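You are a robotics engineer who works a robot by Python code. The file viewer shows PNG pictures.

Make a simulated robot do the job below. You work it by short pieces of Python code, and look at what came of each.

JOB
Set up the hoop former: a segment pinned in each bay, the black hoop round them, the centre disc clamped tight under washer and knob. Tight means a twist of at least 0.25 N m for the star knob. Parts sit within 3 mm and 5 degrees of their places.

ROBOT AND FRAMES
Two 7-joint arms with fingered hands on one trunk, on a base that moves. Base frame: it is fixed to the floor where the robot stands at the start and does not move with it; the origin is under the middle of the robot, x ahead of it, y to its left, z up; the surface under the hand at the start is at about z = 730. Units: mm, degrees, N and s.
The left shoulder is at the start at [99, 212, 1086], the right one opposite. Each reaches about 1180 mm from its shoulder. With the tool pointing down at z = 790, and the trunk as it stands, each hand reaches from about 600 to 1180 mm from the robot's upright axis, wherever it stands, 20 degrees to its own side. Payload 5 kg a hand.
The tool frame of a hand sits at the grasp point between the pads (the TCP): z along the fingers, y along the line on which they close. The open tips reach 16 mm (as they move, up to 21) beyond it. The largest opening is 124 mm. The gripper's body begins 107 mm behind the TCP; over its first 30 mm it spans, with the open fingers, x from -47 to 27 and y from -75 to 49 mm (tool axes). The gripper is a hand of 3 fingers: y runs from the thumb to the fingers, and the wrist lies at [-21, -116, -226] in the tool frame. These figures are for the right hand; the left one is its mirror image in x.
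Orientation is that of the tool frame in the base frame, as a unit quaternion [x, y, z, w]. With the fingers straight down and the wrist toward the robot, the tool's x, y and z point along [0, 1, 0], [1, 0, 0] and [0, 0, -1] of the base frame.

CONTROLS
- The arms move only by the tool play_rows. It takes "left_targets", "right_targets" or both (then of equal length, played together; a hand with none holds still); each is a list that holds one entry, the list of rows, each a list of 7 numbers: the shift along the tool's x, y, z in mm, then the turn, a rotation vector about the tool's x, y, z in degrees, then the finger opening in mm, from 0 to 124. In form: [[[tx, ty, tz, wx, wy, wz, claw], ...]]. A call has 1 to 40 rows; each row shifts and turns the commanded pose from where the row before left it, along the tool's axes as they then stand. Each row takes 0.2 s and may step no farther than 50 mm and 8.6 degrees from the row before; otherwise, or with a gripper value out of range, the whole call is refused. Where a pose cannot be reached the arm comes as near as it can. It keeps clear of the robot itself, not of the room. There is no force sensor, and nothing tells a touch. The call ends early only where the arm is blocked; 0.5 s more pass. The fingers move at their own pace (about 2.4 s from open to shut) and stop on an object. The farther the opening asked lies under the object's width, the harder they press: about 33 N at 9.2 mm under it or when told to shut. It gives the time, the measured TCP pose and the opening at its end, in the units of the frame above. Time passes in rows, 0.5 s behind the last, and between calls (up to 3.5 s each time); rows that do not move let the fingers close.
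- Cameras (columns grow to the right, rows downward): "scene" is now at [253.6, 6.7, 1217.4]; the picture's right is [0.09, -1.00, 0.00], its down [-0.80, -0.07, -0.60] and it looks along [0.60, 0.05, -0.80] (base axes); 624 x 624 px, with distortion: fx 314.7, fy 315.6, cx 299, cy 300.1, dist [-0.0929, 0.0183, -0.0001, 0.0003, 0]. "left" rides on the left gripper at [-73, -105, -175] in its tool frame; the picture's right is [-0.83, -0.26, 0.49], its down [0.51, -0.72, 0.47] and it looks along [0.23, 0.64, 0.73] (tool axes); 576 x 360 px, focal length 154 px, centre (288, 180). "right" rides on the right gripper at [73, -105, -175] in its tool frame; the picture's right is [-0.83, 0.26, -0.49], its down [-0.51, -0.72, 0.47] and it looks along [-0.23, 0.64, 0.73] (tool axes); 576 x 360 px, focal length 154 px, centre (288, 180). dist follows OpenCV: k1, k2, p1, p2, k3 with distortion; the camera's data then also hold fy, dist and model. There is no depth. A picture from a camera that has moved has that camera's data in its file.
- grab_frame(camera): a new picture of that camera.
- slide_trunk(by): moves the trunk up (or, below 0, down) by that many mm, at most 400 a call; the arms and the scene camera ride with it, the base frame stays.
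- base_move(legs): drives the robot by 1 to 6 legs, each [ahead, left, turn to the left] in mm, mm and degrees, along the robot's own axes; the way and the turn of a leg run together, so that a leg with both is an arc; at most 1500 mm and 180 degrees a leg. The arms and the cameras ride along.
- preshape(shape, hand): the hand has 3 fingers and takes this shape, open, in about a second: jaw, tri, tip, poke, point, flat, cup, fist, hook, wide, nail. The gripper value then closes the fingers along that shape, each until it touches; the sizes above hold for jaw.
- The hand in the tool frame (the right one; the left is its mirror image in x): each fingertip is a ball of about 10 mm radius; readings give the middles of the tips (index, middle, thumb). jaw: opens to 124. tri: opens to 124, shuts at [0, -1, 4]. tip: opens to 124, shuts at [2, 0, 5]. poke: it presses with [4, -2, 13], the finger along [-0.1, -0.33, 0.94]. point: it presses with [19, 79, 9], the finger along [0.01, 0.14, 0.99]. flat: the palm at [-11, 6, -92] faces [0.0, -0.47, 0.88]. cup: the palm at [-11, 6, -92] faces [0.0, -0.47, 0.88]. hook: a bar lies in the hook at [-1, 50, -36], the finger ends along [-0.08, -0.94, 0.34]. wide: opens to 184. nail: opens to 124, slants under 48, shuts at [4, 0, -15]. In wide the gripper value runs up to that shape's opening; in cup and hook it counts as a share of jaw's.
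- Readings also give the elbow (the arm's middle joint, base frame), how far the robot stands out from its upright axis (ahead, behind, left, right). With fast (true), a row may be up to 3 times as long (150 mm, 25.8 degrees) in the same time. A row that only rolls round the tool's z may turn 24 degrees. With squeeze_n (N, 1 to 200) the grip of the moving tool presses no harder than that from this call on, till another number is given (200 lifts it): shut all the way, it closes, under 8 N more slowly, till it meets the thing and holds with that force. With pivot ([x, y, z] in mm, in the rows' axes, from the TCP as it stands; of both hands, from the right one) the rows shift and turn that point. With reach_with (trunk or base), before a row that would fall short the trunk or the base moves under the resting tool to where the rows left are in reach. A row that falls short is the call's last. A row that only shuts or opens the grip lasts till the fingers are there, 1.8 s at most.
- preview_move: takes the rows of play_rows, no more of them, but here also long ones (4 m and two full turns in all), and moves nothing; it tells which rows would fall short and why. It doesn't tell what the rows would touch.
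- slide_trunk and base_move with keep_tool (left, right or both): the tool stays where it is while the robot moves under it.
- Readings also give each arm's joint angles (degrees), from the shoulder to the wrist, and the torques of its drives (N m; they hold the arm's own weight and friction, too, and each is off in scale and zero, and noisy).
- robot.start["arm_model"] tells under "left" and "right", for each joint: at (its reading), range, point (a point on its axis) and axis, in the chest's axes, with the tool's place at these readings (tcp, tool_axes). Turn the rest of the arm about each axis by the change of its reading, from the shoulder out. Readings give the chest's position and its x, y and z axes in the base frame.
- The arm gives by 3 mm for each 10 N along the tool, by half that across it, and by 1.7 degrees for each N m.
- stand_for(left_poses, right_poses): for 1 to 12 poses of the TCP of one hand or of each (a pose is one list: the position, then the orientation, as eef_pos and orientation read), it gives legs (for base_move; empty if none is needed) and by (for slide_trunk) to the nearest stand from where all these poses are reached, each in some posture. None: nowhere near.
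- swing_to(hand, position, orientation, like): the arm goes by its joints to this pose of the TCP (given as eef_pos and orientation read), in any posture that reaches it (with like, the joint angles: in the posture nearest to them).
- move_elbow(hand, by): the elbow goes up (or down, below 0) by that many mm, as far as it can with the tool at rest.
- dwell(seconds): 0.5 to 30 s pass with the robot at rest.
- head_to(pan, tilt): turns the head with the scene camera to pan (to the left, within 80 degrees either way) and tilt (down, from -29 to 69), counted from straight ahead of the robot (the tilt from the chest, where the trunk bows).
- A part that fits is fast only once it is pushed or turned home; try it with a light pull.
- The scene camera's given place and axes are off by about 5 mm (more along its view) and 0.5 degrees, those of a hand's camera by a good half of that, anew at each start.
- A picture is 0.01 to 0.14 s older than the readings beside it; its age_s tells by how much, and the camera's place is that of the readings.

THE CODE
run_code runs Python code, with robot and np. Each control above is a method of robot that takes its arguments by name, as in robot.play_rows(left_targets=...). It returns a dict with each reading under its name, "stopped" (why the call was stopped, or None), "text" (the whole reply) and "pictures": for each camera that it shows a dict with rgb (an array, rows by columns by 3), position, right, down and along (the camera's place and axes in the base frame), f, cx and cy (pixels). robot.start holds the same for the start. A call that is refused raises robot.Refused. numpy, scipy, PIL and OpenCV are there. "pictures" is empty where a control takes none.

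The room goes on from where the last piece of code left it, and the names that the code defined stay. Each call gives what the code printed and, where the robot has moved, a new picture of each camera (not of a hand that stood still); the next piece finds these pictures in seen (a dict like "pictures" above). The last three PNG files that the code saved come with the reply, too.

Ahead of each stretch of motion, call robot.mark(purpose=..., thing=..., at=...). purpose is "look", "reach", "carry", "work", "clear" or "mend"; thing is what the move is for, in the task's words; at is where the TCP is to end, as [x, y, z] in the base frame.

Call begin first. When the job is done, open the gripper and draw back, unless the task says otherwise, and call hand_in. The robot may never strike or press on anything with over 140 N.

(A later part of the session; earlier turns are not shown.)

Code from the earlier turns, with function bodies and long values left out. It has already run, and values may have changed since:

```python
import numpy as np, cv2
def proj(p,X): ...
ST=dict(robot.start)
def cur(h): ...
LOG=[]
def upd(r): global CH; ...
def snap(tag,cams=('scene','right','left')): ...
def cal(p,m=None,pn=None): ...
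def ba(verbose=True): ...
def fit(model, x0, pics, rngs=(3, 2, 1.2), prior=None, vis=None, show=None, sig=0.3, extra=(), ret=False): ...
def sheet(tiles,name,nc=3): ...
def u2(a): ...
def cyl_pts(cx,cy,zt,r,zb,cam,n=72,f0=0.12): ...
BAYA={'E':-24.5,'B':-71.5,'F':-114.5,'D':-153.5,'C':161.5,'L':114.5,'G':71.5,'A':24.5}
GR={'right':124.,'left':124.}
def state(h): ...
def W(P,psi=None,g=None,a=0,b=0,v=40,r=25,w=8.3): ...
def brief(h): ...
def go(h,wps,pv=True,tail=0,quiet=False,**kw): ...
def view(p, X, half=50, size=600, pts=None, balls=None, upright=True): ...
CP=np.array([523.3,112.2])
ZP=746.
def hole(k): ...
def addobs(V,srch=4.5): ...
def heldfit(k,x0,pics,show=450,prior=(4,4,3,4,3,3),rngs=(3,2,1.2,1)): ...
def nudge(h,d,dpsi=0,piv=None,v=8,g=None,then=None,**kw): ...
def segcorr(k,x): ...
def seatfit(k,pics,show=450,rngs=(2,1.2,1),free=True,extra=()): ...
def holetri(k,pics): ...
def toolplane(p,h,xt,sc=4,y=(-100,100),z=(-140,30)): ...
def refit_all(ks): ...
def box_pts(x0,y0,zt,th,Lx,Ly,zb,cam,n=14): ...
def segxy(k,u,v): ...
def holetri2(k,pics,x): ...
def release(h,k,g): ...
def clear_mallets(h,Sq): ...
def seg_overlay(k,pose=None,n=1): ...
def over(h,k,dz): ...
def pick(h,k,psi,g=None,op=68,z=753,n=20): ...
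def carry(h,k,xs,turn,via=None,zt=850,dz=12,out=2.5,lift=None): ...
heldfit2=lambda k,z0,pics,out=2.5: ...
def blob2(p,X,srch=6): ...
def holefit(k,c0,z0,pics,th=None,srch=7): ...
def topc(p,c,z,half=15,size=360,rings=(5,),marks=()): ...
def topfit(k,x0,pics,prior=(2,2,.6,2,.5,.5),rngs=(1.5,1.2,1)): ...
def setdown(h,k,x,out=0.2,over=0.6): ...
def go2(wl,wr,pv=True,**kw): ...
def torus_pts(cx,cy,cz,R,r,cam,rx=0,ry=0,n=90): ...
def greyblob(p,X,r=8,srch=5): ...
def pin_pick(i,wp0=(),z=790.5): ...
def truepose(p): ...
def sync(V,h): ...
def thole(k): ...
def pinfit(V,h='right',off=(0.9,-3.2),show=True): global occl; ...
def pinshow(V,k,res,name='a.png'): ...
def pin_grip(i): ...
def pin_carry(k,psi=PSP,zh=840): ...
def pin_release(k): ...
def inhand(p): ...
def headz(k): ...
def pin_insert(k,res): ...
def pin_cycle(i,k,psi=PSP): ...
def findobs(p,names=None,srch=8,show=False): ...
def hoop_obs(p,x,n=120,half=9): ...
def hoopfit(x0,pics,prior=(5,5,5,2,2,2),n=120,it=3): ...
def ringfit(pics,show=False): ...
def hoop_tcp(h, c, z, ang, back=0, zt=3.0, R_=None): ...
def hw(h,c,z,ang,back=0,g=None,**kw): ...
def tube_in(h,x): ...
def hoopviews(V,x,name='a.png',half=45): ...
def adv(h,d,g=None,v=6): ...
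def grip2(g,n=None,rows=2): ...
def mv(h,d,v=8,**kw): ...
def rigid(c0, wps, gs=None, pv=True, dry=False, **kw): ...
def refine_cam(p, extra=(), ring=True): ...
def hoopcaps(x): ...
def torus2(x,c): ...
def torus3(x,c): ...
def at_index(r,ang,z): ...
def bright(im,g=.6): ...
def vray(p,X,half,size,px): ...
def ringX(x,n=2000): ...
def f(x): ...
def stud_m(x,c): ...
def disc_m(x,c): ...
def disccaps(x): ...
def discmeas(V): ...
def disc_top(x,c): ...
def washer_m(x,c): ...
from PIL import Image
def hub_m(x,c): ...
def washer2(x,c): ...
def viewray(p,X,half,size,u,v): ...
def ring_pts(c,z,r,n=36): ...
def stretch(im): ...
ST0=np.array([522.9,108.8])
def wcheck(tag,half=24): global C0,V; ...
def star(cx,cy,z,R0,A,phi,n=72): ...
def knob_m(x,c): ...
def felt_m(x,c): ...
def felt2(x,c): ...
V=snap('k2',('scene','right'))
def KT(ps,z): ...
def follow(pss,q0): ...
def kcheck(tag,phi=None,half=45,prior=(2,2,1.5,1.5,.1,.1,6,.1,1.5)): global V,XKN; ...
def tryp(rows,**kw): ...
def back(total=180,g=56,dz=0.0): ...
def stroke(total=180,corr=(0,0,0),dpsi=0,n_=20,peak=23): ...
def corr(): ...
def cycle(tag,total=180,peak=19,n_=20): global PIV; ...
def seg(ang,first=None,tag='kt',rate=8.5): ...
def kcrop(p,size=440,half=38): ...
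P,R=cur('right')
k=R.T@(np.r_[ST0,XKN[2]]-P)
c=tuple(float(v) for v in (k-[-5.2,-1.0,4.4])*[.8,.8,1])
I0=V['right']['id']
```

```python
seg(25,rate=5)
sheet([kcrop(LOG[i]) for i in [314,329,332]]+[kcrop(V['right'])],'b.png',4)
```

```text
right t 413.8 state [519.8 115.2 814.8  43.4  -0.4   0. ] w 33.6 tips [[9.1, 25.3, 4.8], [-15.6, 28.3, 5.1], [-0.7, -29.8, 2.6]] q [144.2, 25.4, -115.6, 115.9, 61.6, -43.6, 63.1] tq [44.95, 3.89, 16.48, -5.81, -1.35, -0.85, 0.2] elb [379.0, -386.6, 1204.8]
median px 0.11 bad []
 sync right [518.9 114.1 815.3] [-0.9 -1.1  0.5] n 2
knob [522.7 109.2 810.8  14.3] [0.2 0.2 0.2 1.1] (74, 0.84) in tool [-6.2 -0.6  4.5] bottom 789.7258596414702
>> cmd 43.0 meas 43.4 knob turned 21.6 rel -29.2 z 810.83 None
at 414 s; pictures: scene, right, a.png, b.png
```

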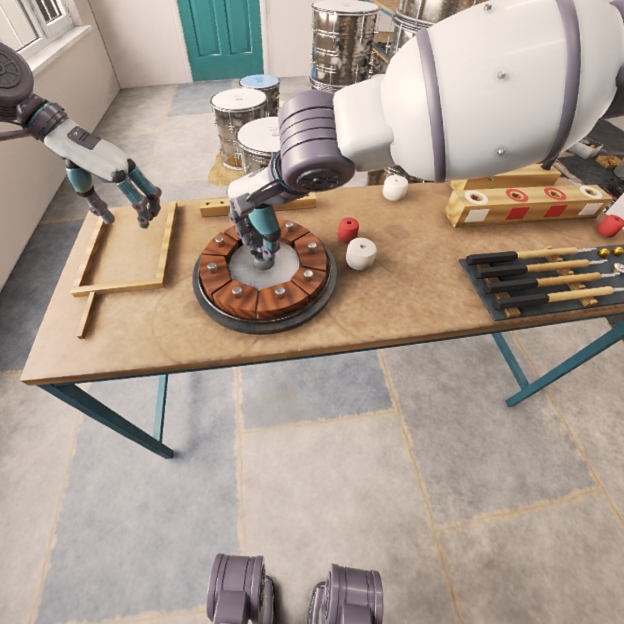

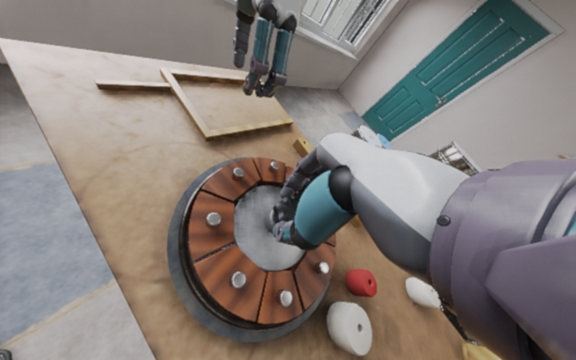

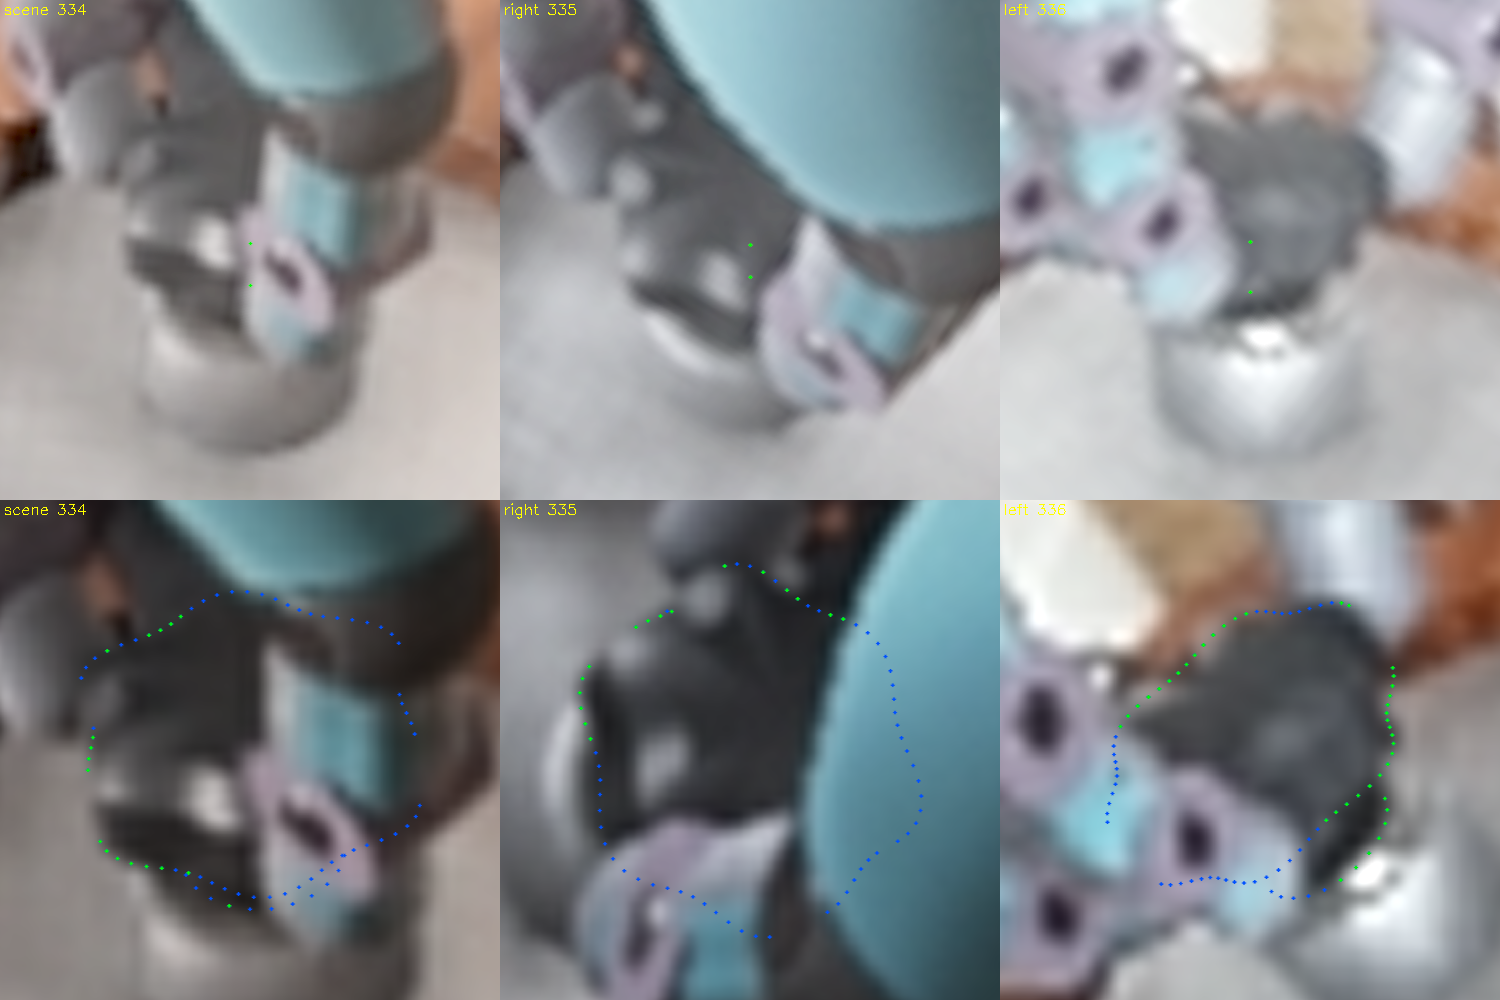

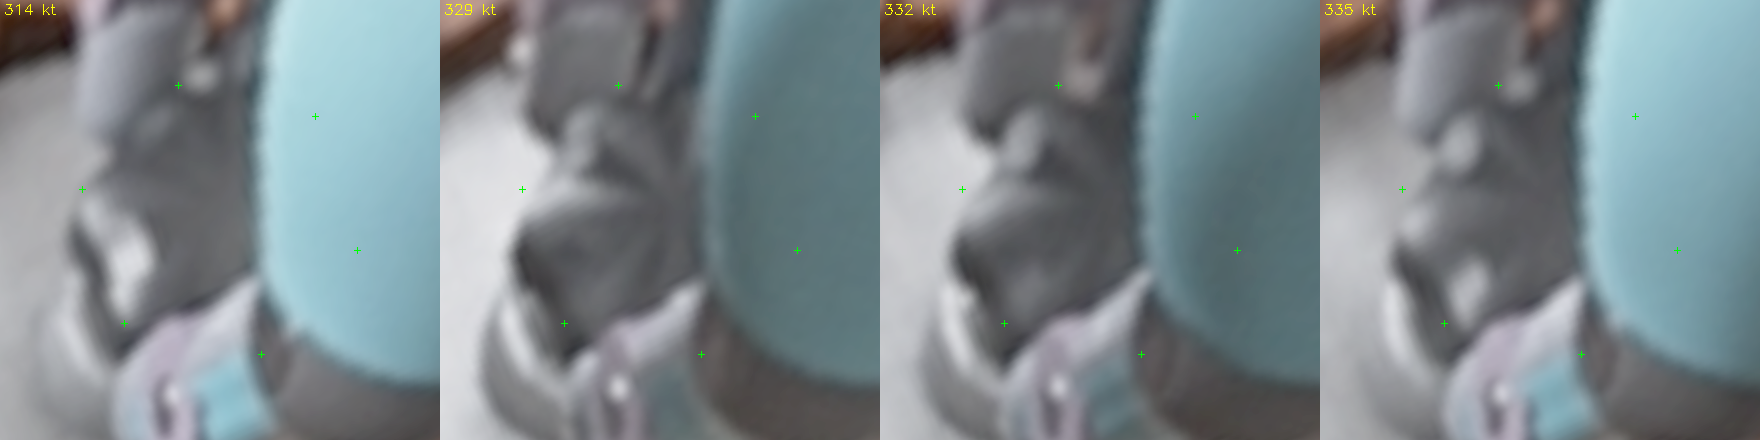

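```python
seg(25,rate=5)
sheet([kcrop(LOG[i]) for i in [317,332,335]]+[kcrop(V['right'])],'b.png',4)
```

```text
right t 415.2 state [520.9 116.7 814.9  19.1  -0.3   0.2] w 32.7 tips [[9.8, 24.9, 5.4], [-14.6, 29.0, 4.6], [-3.6, -29.2, 3.0]] q [141.2, 21.5, -112.8, 117.0, 55.0, -62.3, 89.8] tq [43.85, 8.48, 15.56, -3.56, -1.12, -2.28, 0.45] elb [392.6, -360.3, 1199.6]
median px 0.11 bad []
 sync right [520.8 115.3 814.5] [-0.1 -1.4 -0.4] n 1
knob [522.7 109.2 811.2  -1.9] [0.2 0.1 0.2 0.8] (99, 0.77) in tool [-6.5 -0.3  3.3] bottom 790.0770071308896
>> cmd 18.0 meas 19.1 knob turned 16.2 rel -21.0 z 811.18 None
at 415 s; pictures: scene, right, a.png, b.png
```

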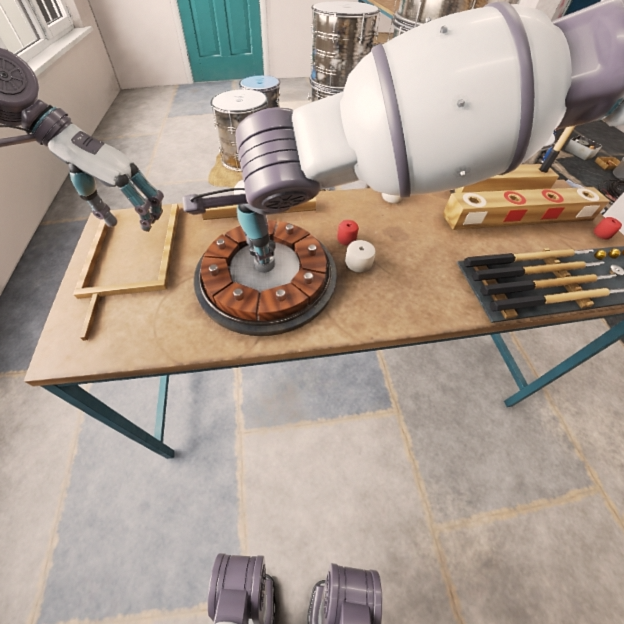

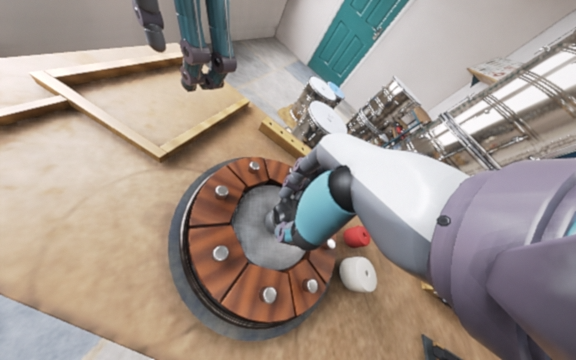

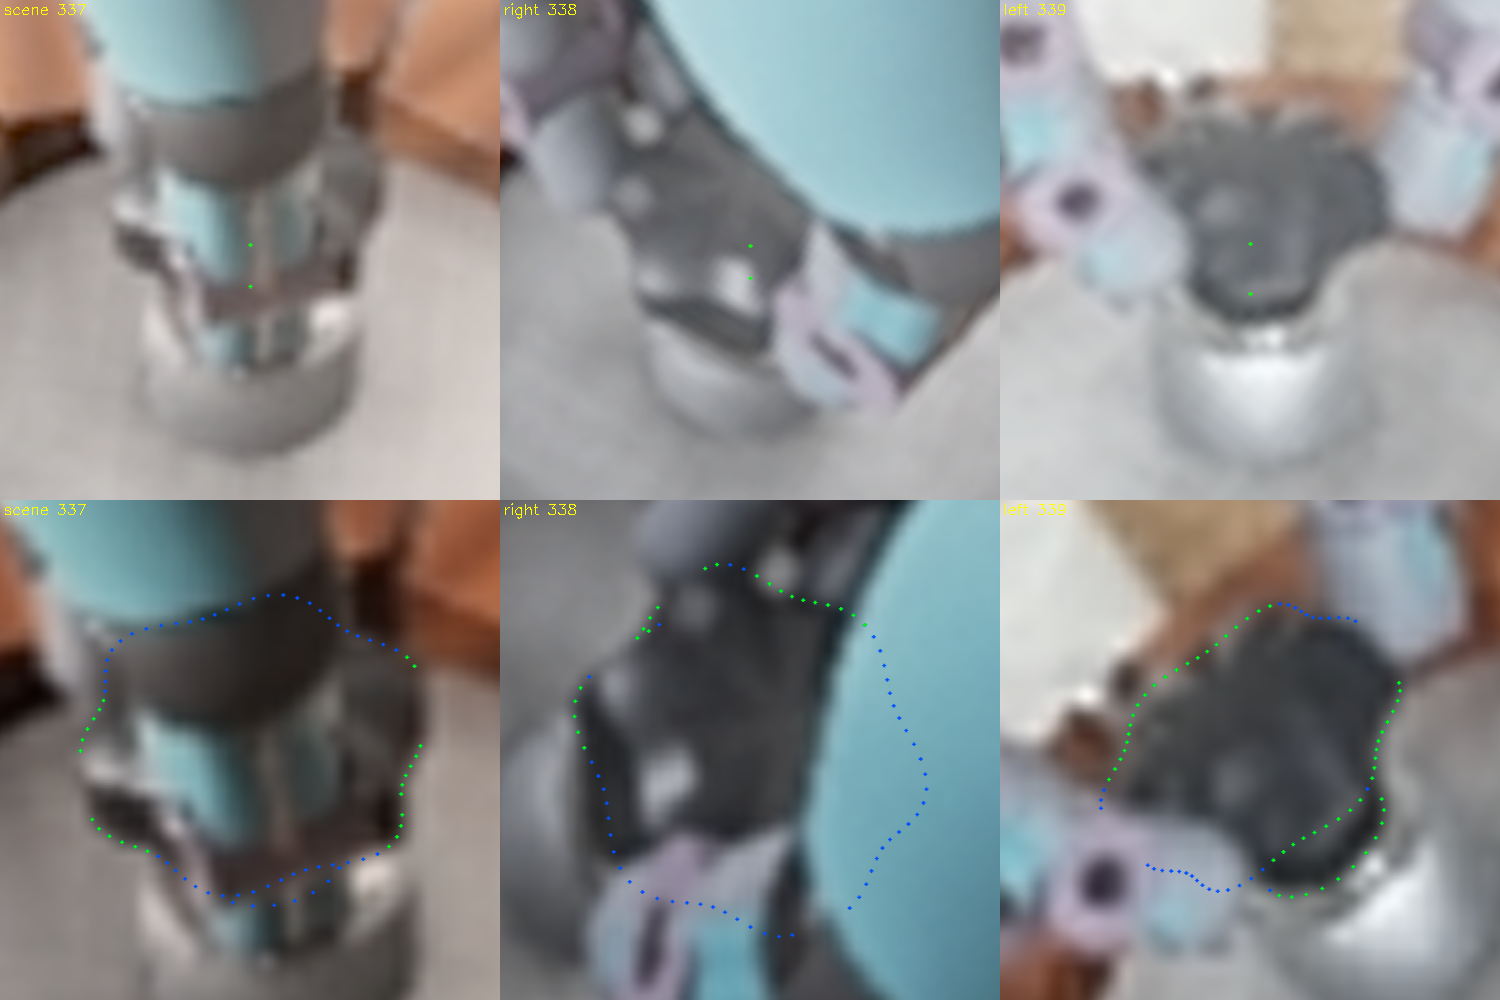

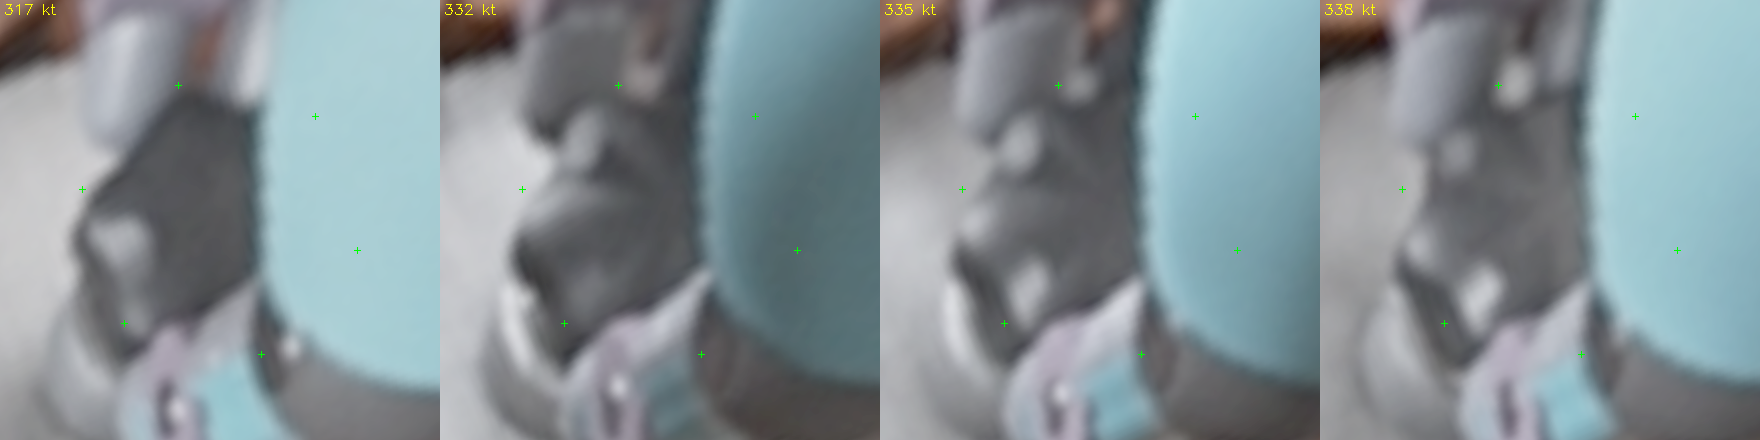

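```python
seg(10,rate=3.4)
sheet([kcrop(LOG[i]) for i in [332,335,338]]+[kcrop(V['right'])],'b.png',4)
```

```text
right t 416.3 state [520.8 115.2 814.9   9.7  -0.3   0.2] w 32.7 tips [[9.8, 24.9, 5.4], [-14.6, 29.0, 4.6], [-2.5, -29.2, 2.7]] q [140.3, 19.6, -111.7, 116.6, 55.2, -69.5, 98.4] tq [44.27, 6.86, 17.6, -4.08, -1.23, -1.89, 0.95] elb [398.0, -342.9, 1196.4]
median px 0.11 bad []
 sync right [521.9 115.2 814.7] [ 1.1  0.  -0.2] n 2
knob [522.6 108.9 811.1  -7.8] [0.2 0.1 0.2 0.8] (103, 0.76) in tool [-6.4 -0.4  3.6] bottom 789.9667629879158
>> cmd 8.0 meas 9.7 knob turned 5.9 rel -17.5 z 811.07 None
at 416 s; pictures: scene, right, a.png, b.png
```

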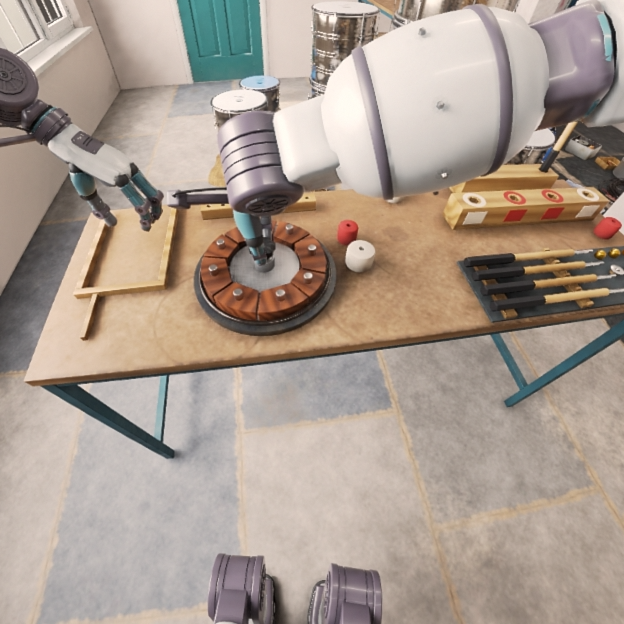

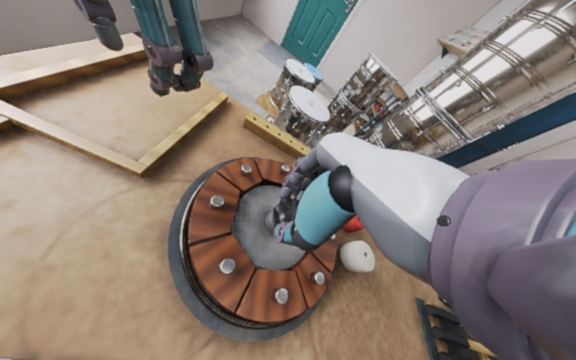

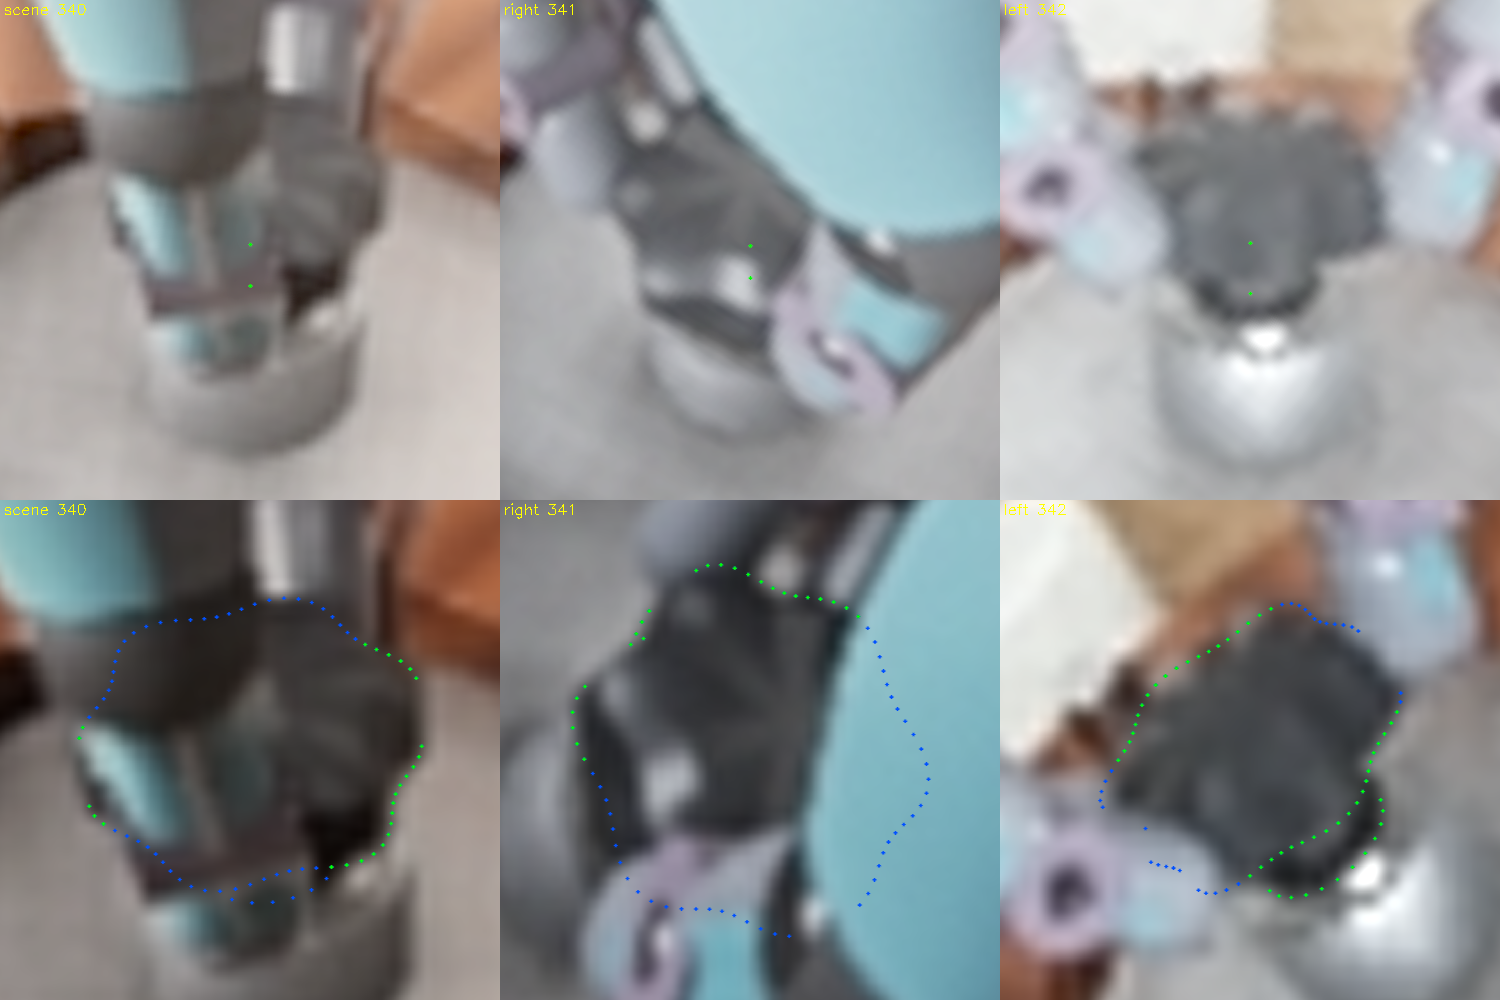

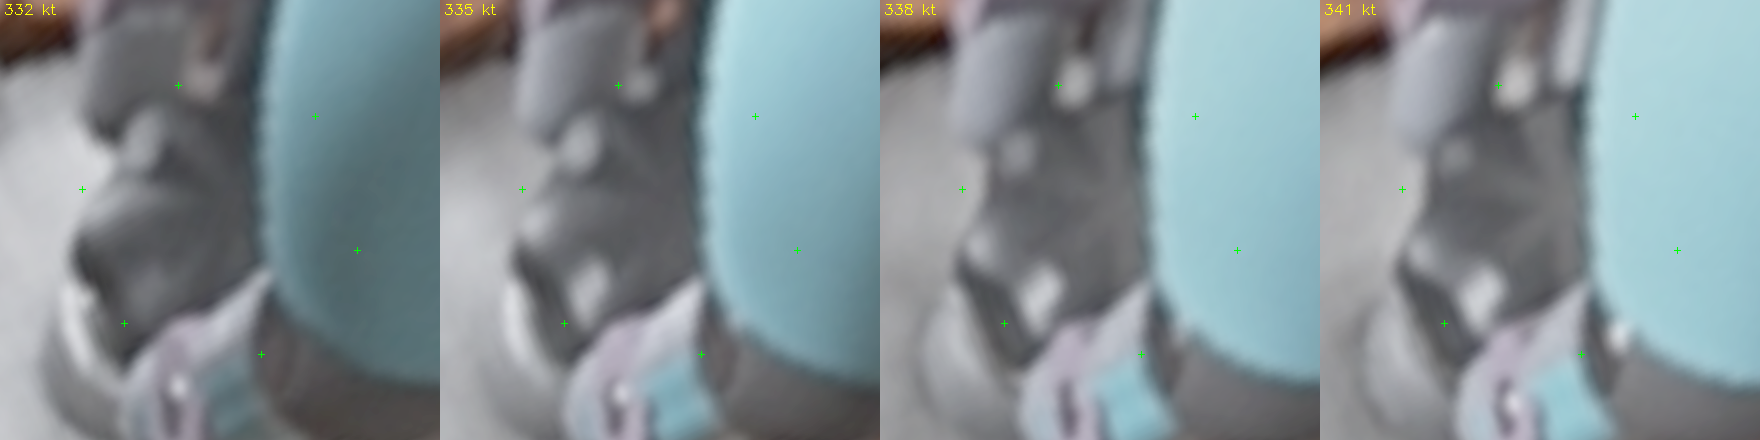

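```python
robot.mark(purpose='clear',thing='star knob',at=[500,-170,900])
tq0=np.array(ST['right_joint torques'])
r=upd(robot.play_rows(right_targets=[[[0,0,0,0,0,0,60]]]));GR['right']=60;brief('right');print('dtq',tq0-np.array(ST['right_joint torques']))
s=state('right')
go('right',[W(s[:3]+[0,0,62],s[3]+4,70,v=24,r=35),W([500,-170,900],50,90,v=40)])
V=snap('end');addobs(V);ba(False)
for c in V: print(c,refine_cam(V[c]))
def km(x,cp): return knob_m([x[0],x[1],x[2]+5.6,x[2]-5.6,22.5,1.75,x[3],11.5,x[2]-20.7],cp)
x,sd,n=fit(km,[522.8,108.9,811,-8],list(V.values()),prior=[2,2,2,8],rngs=(2,1.5,1.2),show=500);print(x,sd,n)
tl=[bright(view(V[c],np.r_[ST0,795],50,500)) for c in V]
sheet(tl+fit.tiles,'a.png',3)
sheet([view(V[c],np.r_[ST0,765],175,900) for c in ('scene','left')],'b.png',2)
```

```text
right t 417.7 state [522.7 113.9 815.6   8.2  -0.3   0.1] w 59.6 tips [[9.2, 39.8, 5.2], [-15.5, 39.9, 4.4], [-0.3, -40.9, 3.3]] q [140.4, 19.4, -111.6, 116.5, 55.6, -70.6, 99.4] tq [41.67, 4.45, 17.04, -1.6, -1.2, -0.47, 0.17] elb [400.1, -338.9, 1196.3]
dtq [ 2.6  2.4  0.6 -2.5 -0.  -1.4  0.8]
right t 420.4 state [ 497.8 -170.6  900.9   49.8    0.1    0.1] w 89.4 tips [[8.6, 54.7, 4.9], [-15.6, 55.1, 5.2], [-0.1, -55.9, 3.9]] q [148.7, 63.6, -111.7, 123.9, 91.1, -47.2, 11.0] tq [31.02, -3.55, 17.67, -0.84, -0.12, 0.92, 0.2] elb [177.8, -625.0, 1169.2]
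median px 0.11 bad []
scene 260
right 244
left 196
[522.6 109.3 812.   -8.5] [0.1 0.1 0.1 0.7] (230, 0.73)
at 420 s; pictures: scene, right, a.png, b.png
```

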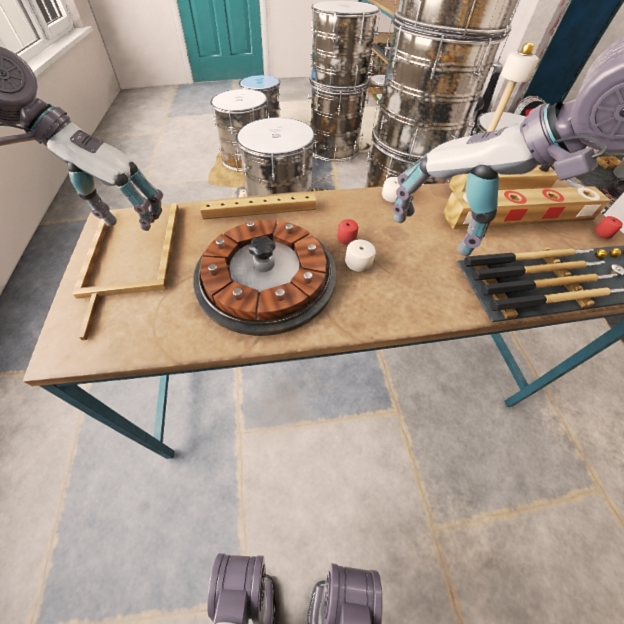

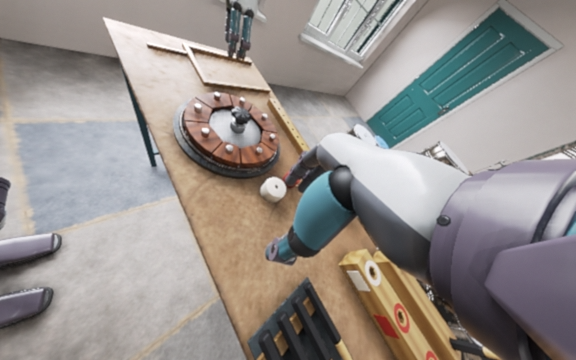

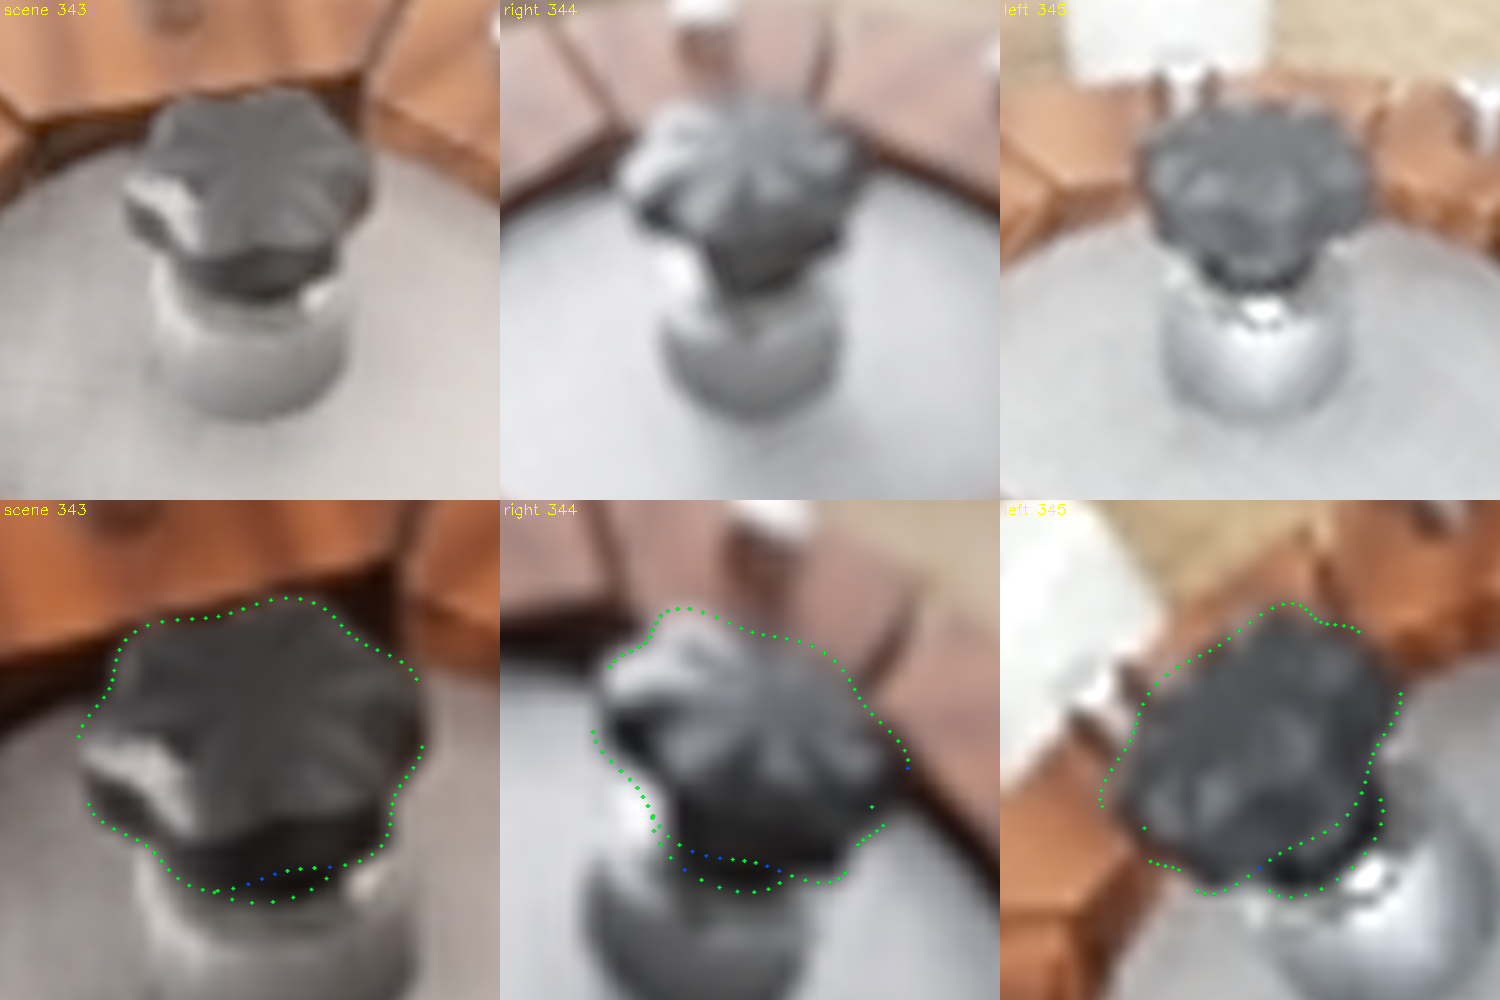

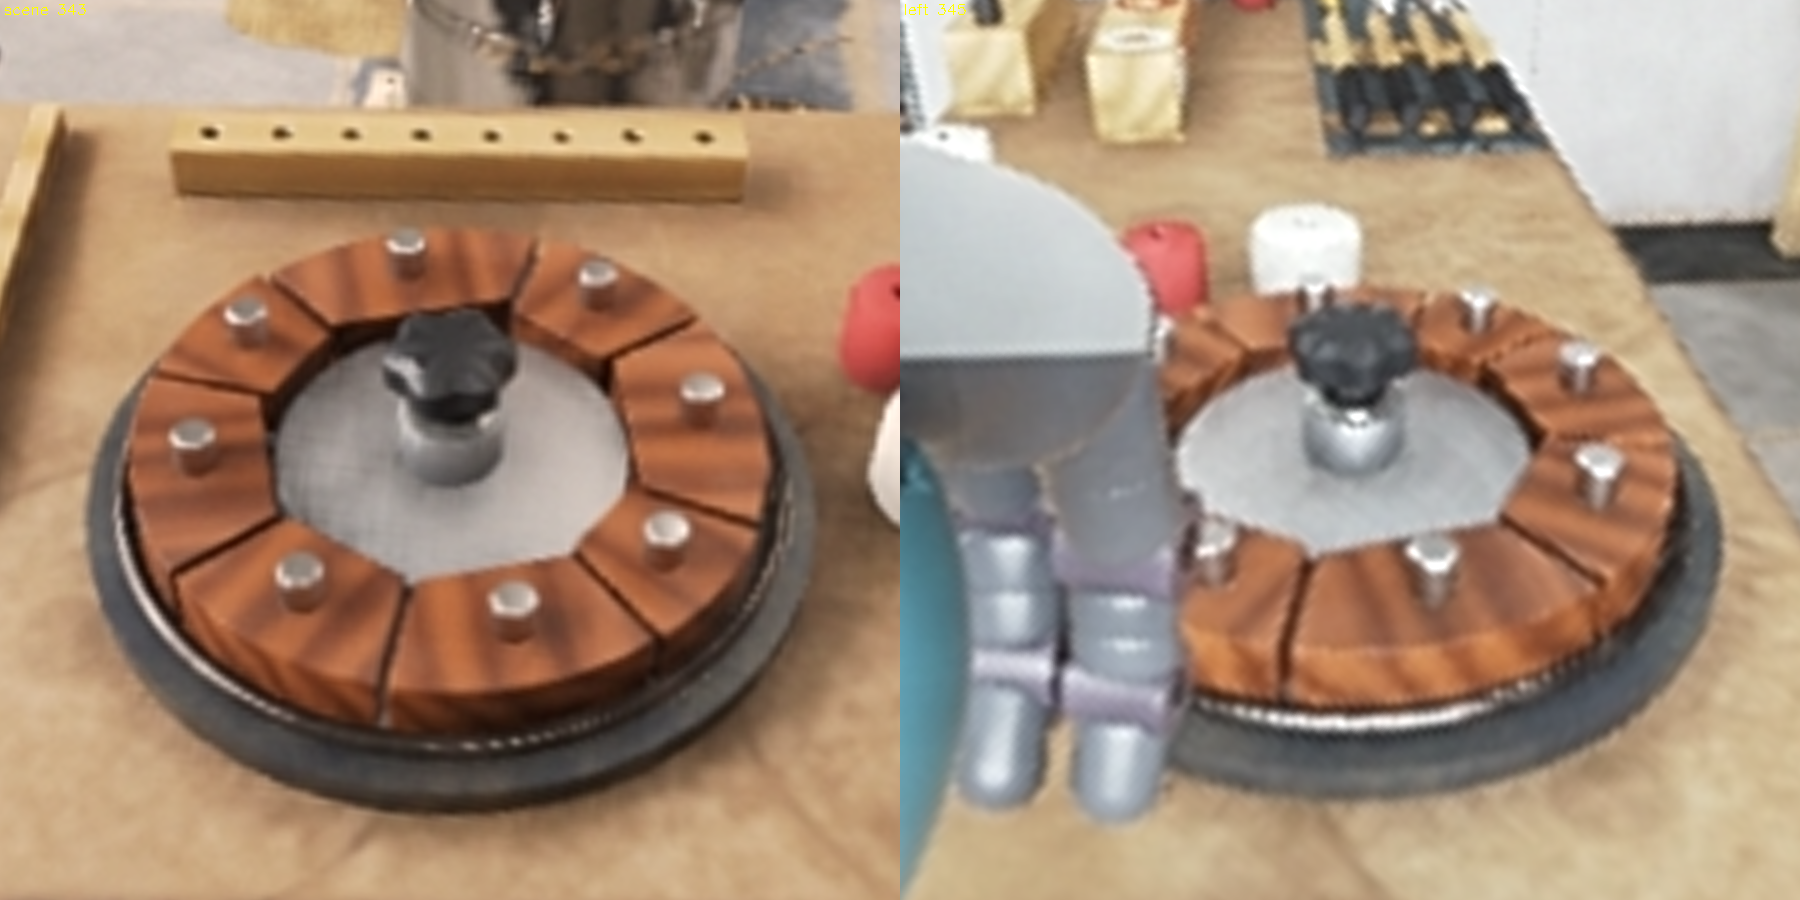

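```python
pics=list(V.values())+[LOG[i] for i in(341,332,326,323,317)]
RFE=ringfit(pics)
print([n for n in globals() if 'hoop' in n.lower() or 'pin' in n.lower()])
def pinh(x,c): return cyl_pts(x[0],x[1],x[2],x[3],x[2]-15,c,n=24,f0=2)
tl=[]
for k in BAYA:
    h=hole(k);x,sd,n=fit(pinh,[h[0],h[1],791,8.5],pics,prior=[2,2,3,1],rngs=(2,1.5,1));print(k,np.round(x[:2]-h,1),round(x[2],1),round(x[3],1),n)
sheet([view(LOG[i],np.r_[ST0,755],170,600) for i in(344,341,326,323)],'a.png',2)
first=[p for p in LOG if p['cam']=='scene']
sheet([cv2.resize(first[1]['rgb'],(936,936),interpolation=cv2.INTER_CUBIC),cv2.resize(V['scene']['rgb'],(936,936),interpolation=cv2.INTER_CUBIC)],'b.png',2)
```

```text
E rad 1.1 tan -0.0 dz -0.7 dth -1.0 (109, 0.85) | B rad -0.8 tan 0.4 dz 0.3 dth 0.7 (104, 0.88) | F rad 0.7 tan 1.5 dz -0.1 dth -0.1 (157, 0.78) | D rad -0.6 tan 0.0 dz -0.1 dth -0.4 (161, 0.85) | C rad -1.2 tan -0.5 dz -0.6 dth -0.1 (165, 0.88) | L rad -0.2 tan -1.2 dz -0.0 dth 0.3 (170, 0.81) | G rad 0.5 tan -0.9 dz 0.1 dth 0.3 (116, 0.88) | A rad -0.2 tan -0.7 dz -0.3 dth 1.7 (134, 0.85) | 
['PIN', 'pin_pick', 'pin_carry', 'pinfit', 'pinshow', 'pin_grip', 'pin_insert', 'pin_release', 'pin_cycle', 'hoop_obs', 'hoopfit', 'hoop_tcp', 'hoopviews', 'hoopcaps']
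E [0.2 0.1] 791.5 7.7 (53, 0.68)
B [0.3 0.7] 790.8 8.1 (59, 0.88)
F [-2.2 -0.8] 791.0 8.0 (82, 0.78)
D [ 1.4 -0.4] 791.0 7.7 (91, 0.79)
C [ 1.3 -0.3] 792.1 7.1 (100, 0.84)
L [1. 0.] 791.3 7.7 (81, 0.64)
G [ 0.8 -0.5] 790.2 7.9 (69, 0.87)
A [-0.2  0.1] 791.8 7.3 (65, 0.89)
at 420 s; pictures: a.png, b.png
```

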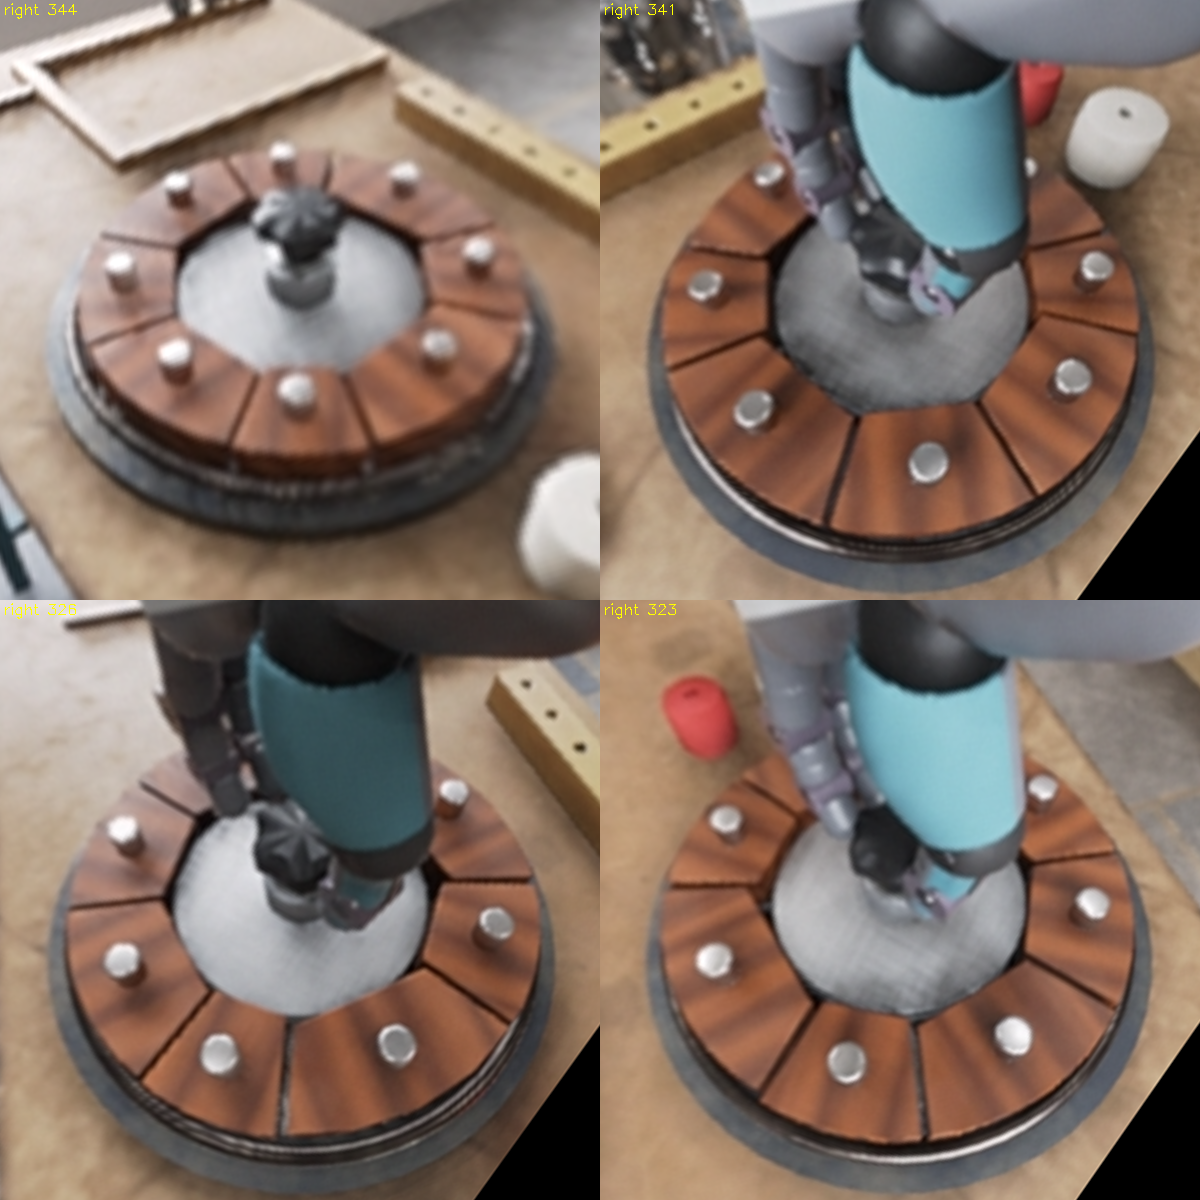

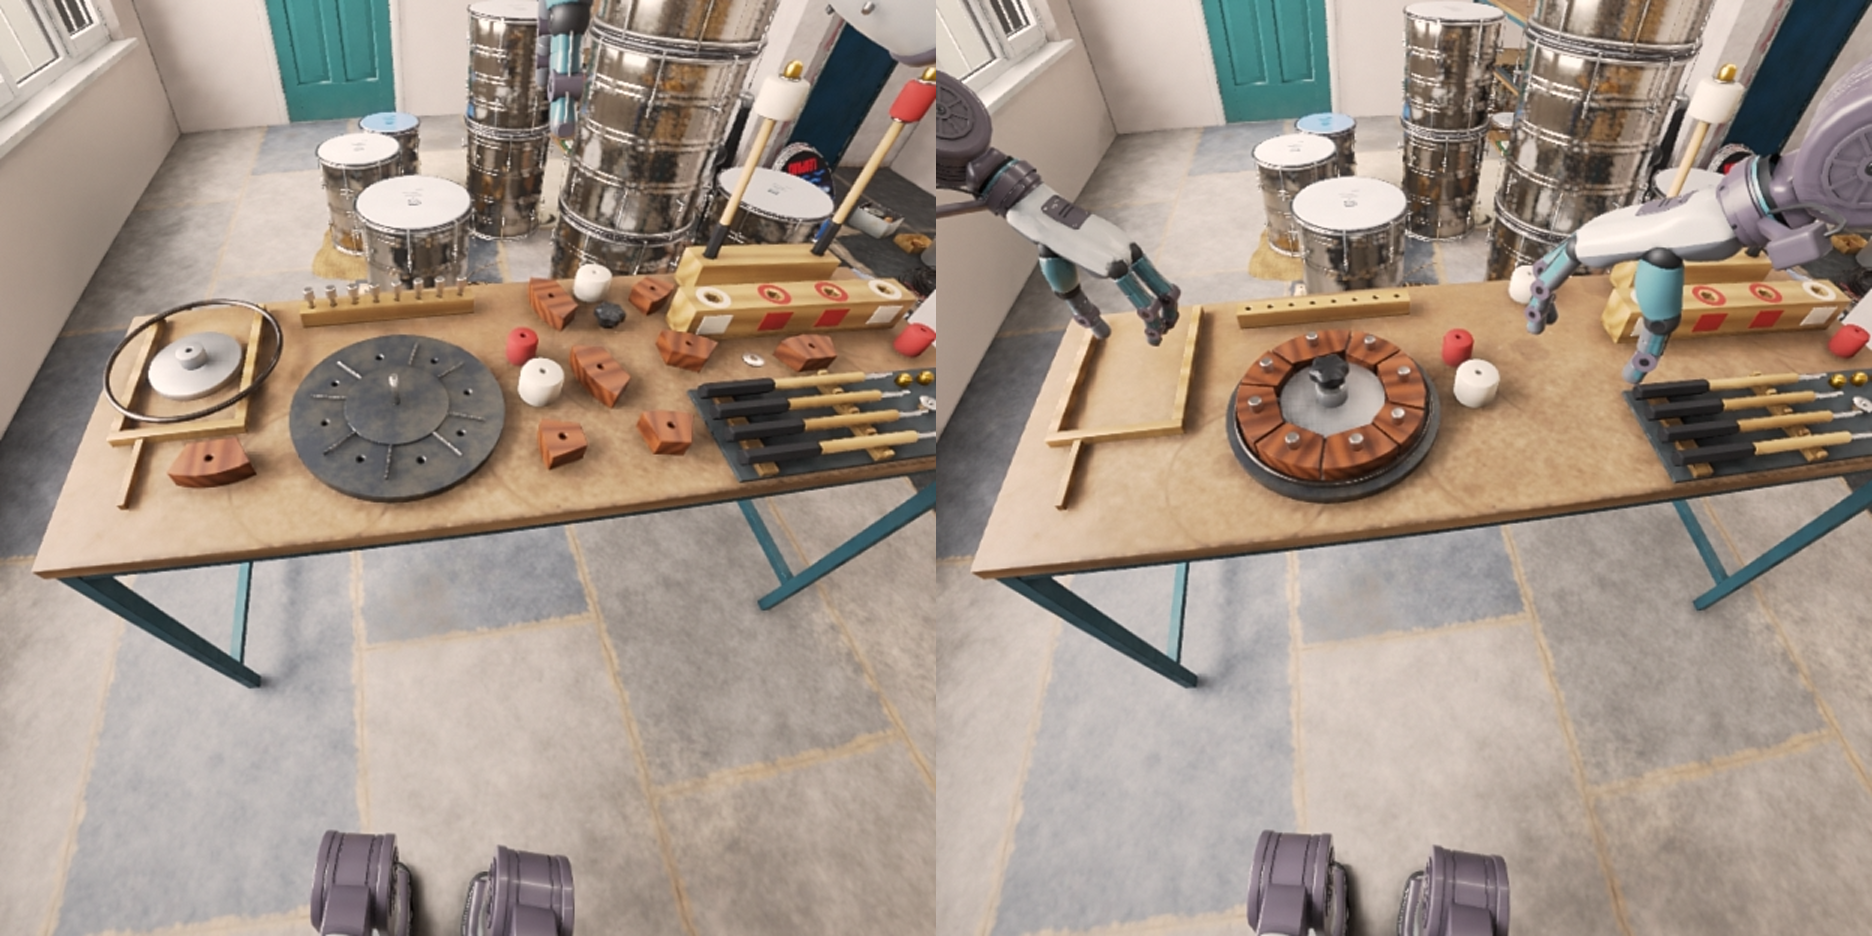

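```python
# radial strips round the rim, unwrapped at the hoop's mid height
def strip(p,z,a0):
    q=cal(p);a=np.arange(a0-60,a0+60,0.2);r=np.arange(112,146,1/6)
    G=np.concatenate([CP+r[:,None,None]*u2(a)[None],np.full((len(r),len(a),1),z)],2);m=proj(q,G).astype(np.float32)
    im=bright(cv2.remap(p['rgb'],m[...,0],m[...,1],cv2.INTER_CUBIC))
    for rr in(122,126,130,134): cv2.line(im,(0,int((rr-112)*6)),(25,int((rr-112)*6)),(0,255,0),1);cv2.line(im,(290,int((rr-112)*6)),(310,int((rr-112)*6)),(0,255,0),1)
    cv2.putText(im,'%d az %d'%(p['id'],a0),(30,14),0,.5,(255,255,0),1);return im
tl=[]
for i in(326,329,332,335,338,317,320,323):
    c=cal(LOG[i])['position'];tl.append(strip(LOG[i],ZP+4,np.degrees(np.arctan2(c[1]-CP[1],c[0]-CP[0]))))
Image.fromarray(np.vstack([np.hstack(tl[i:i+2]) for i in range(0,8,2)])).save('a.png')
```

```text
at 420 s; pictures: a.png
```

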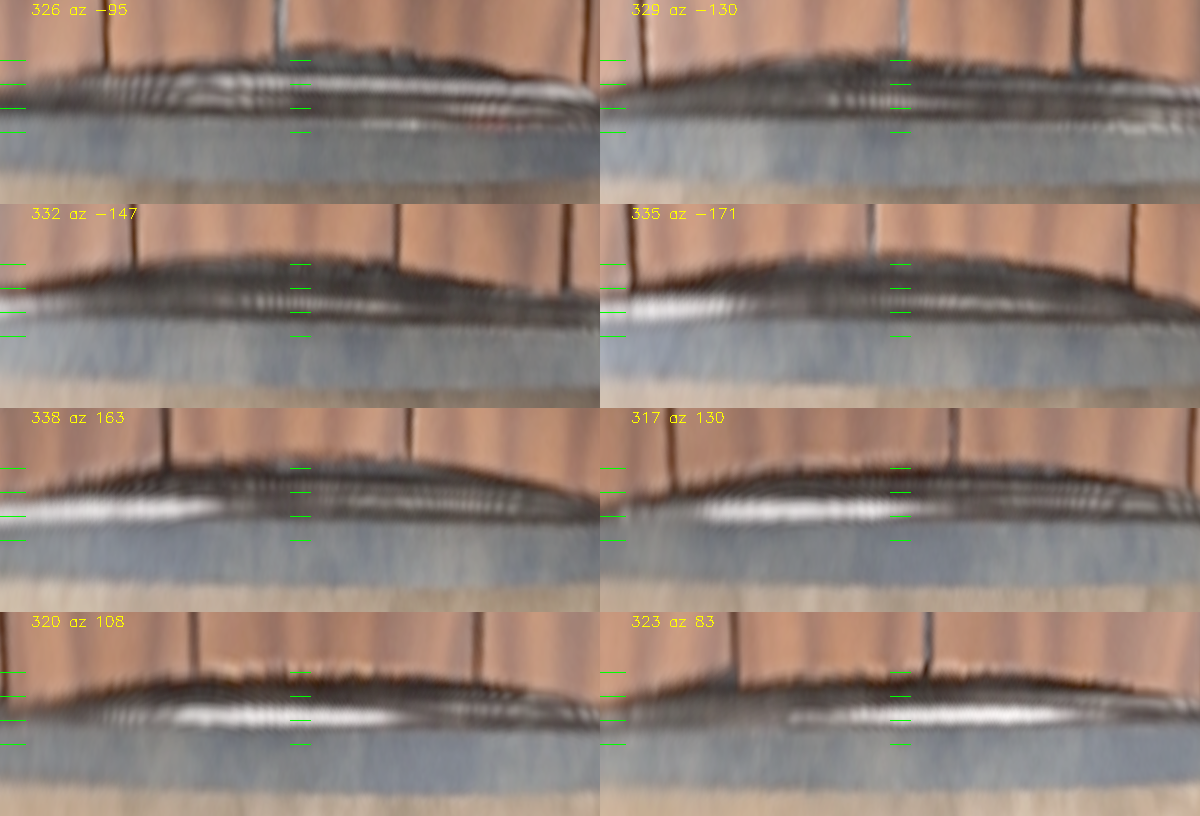

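Request:
hand_in()

```text
Handed in.
```

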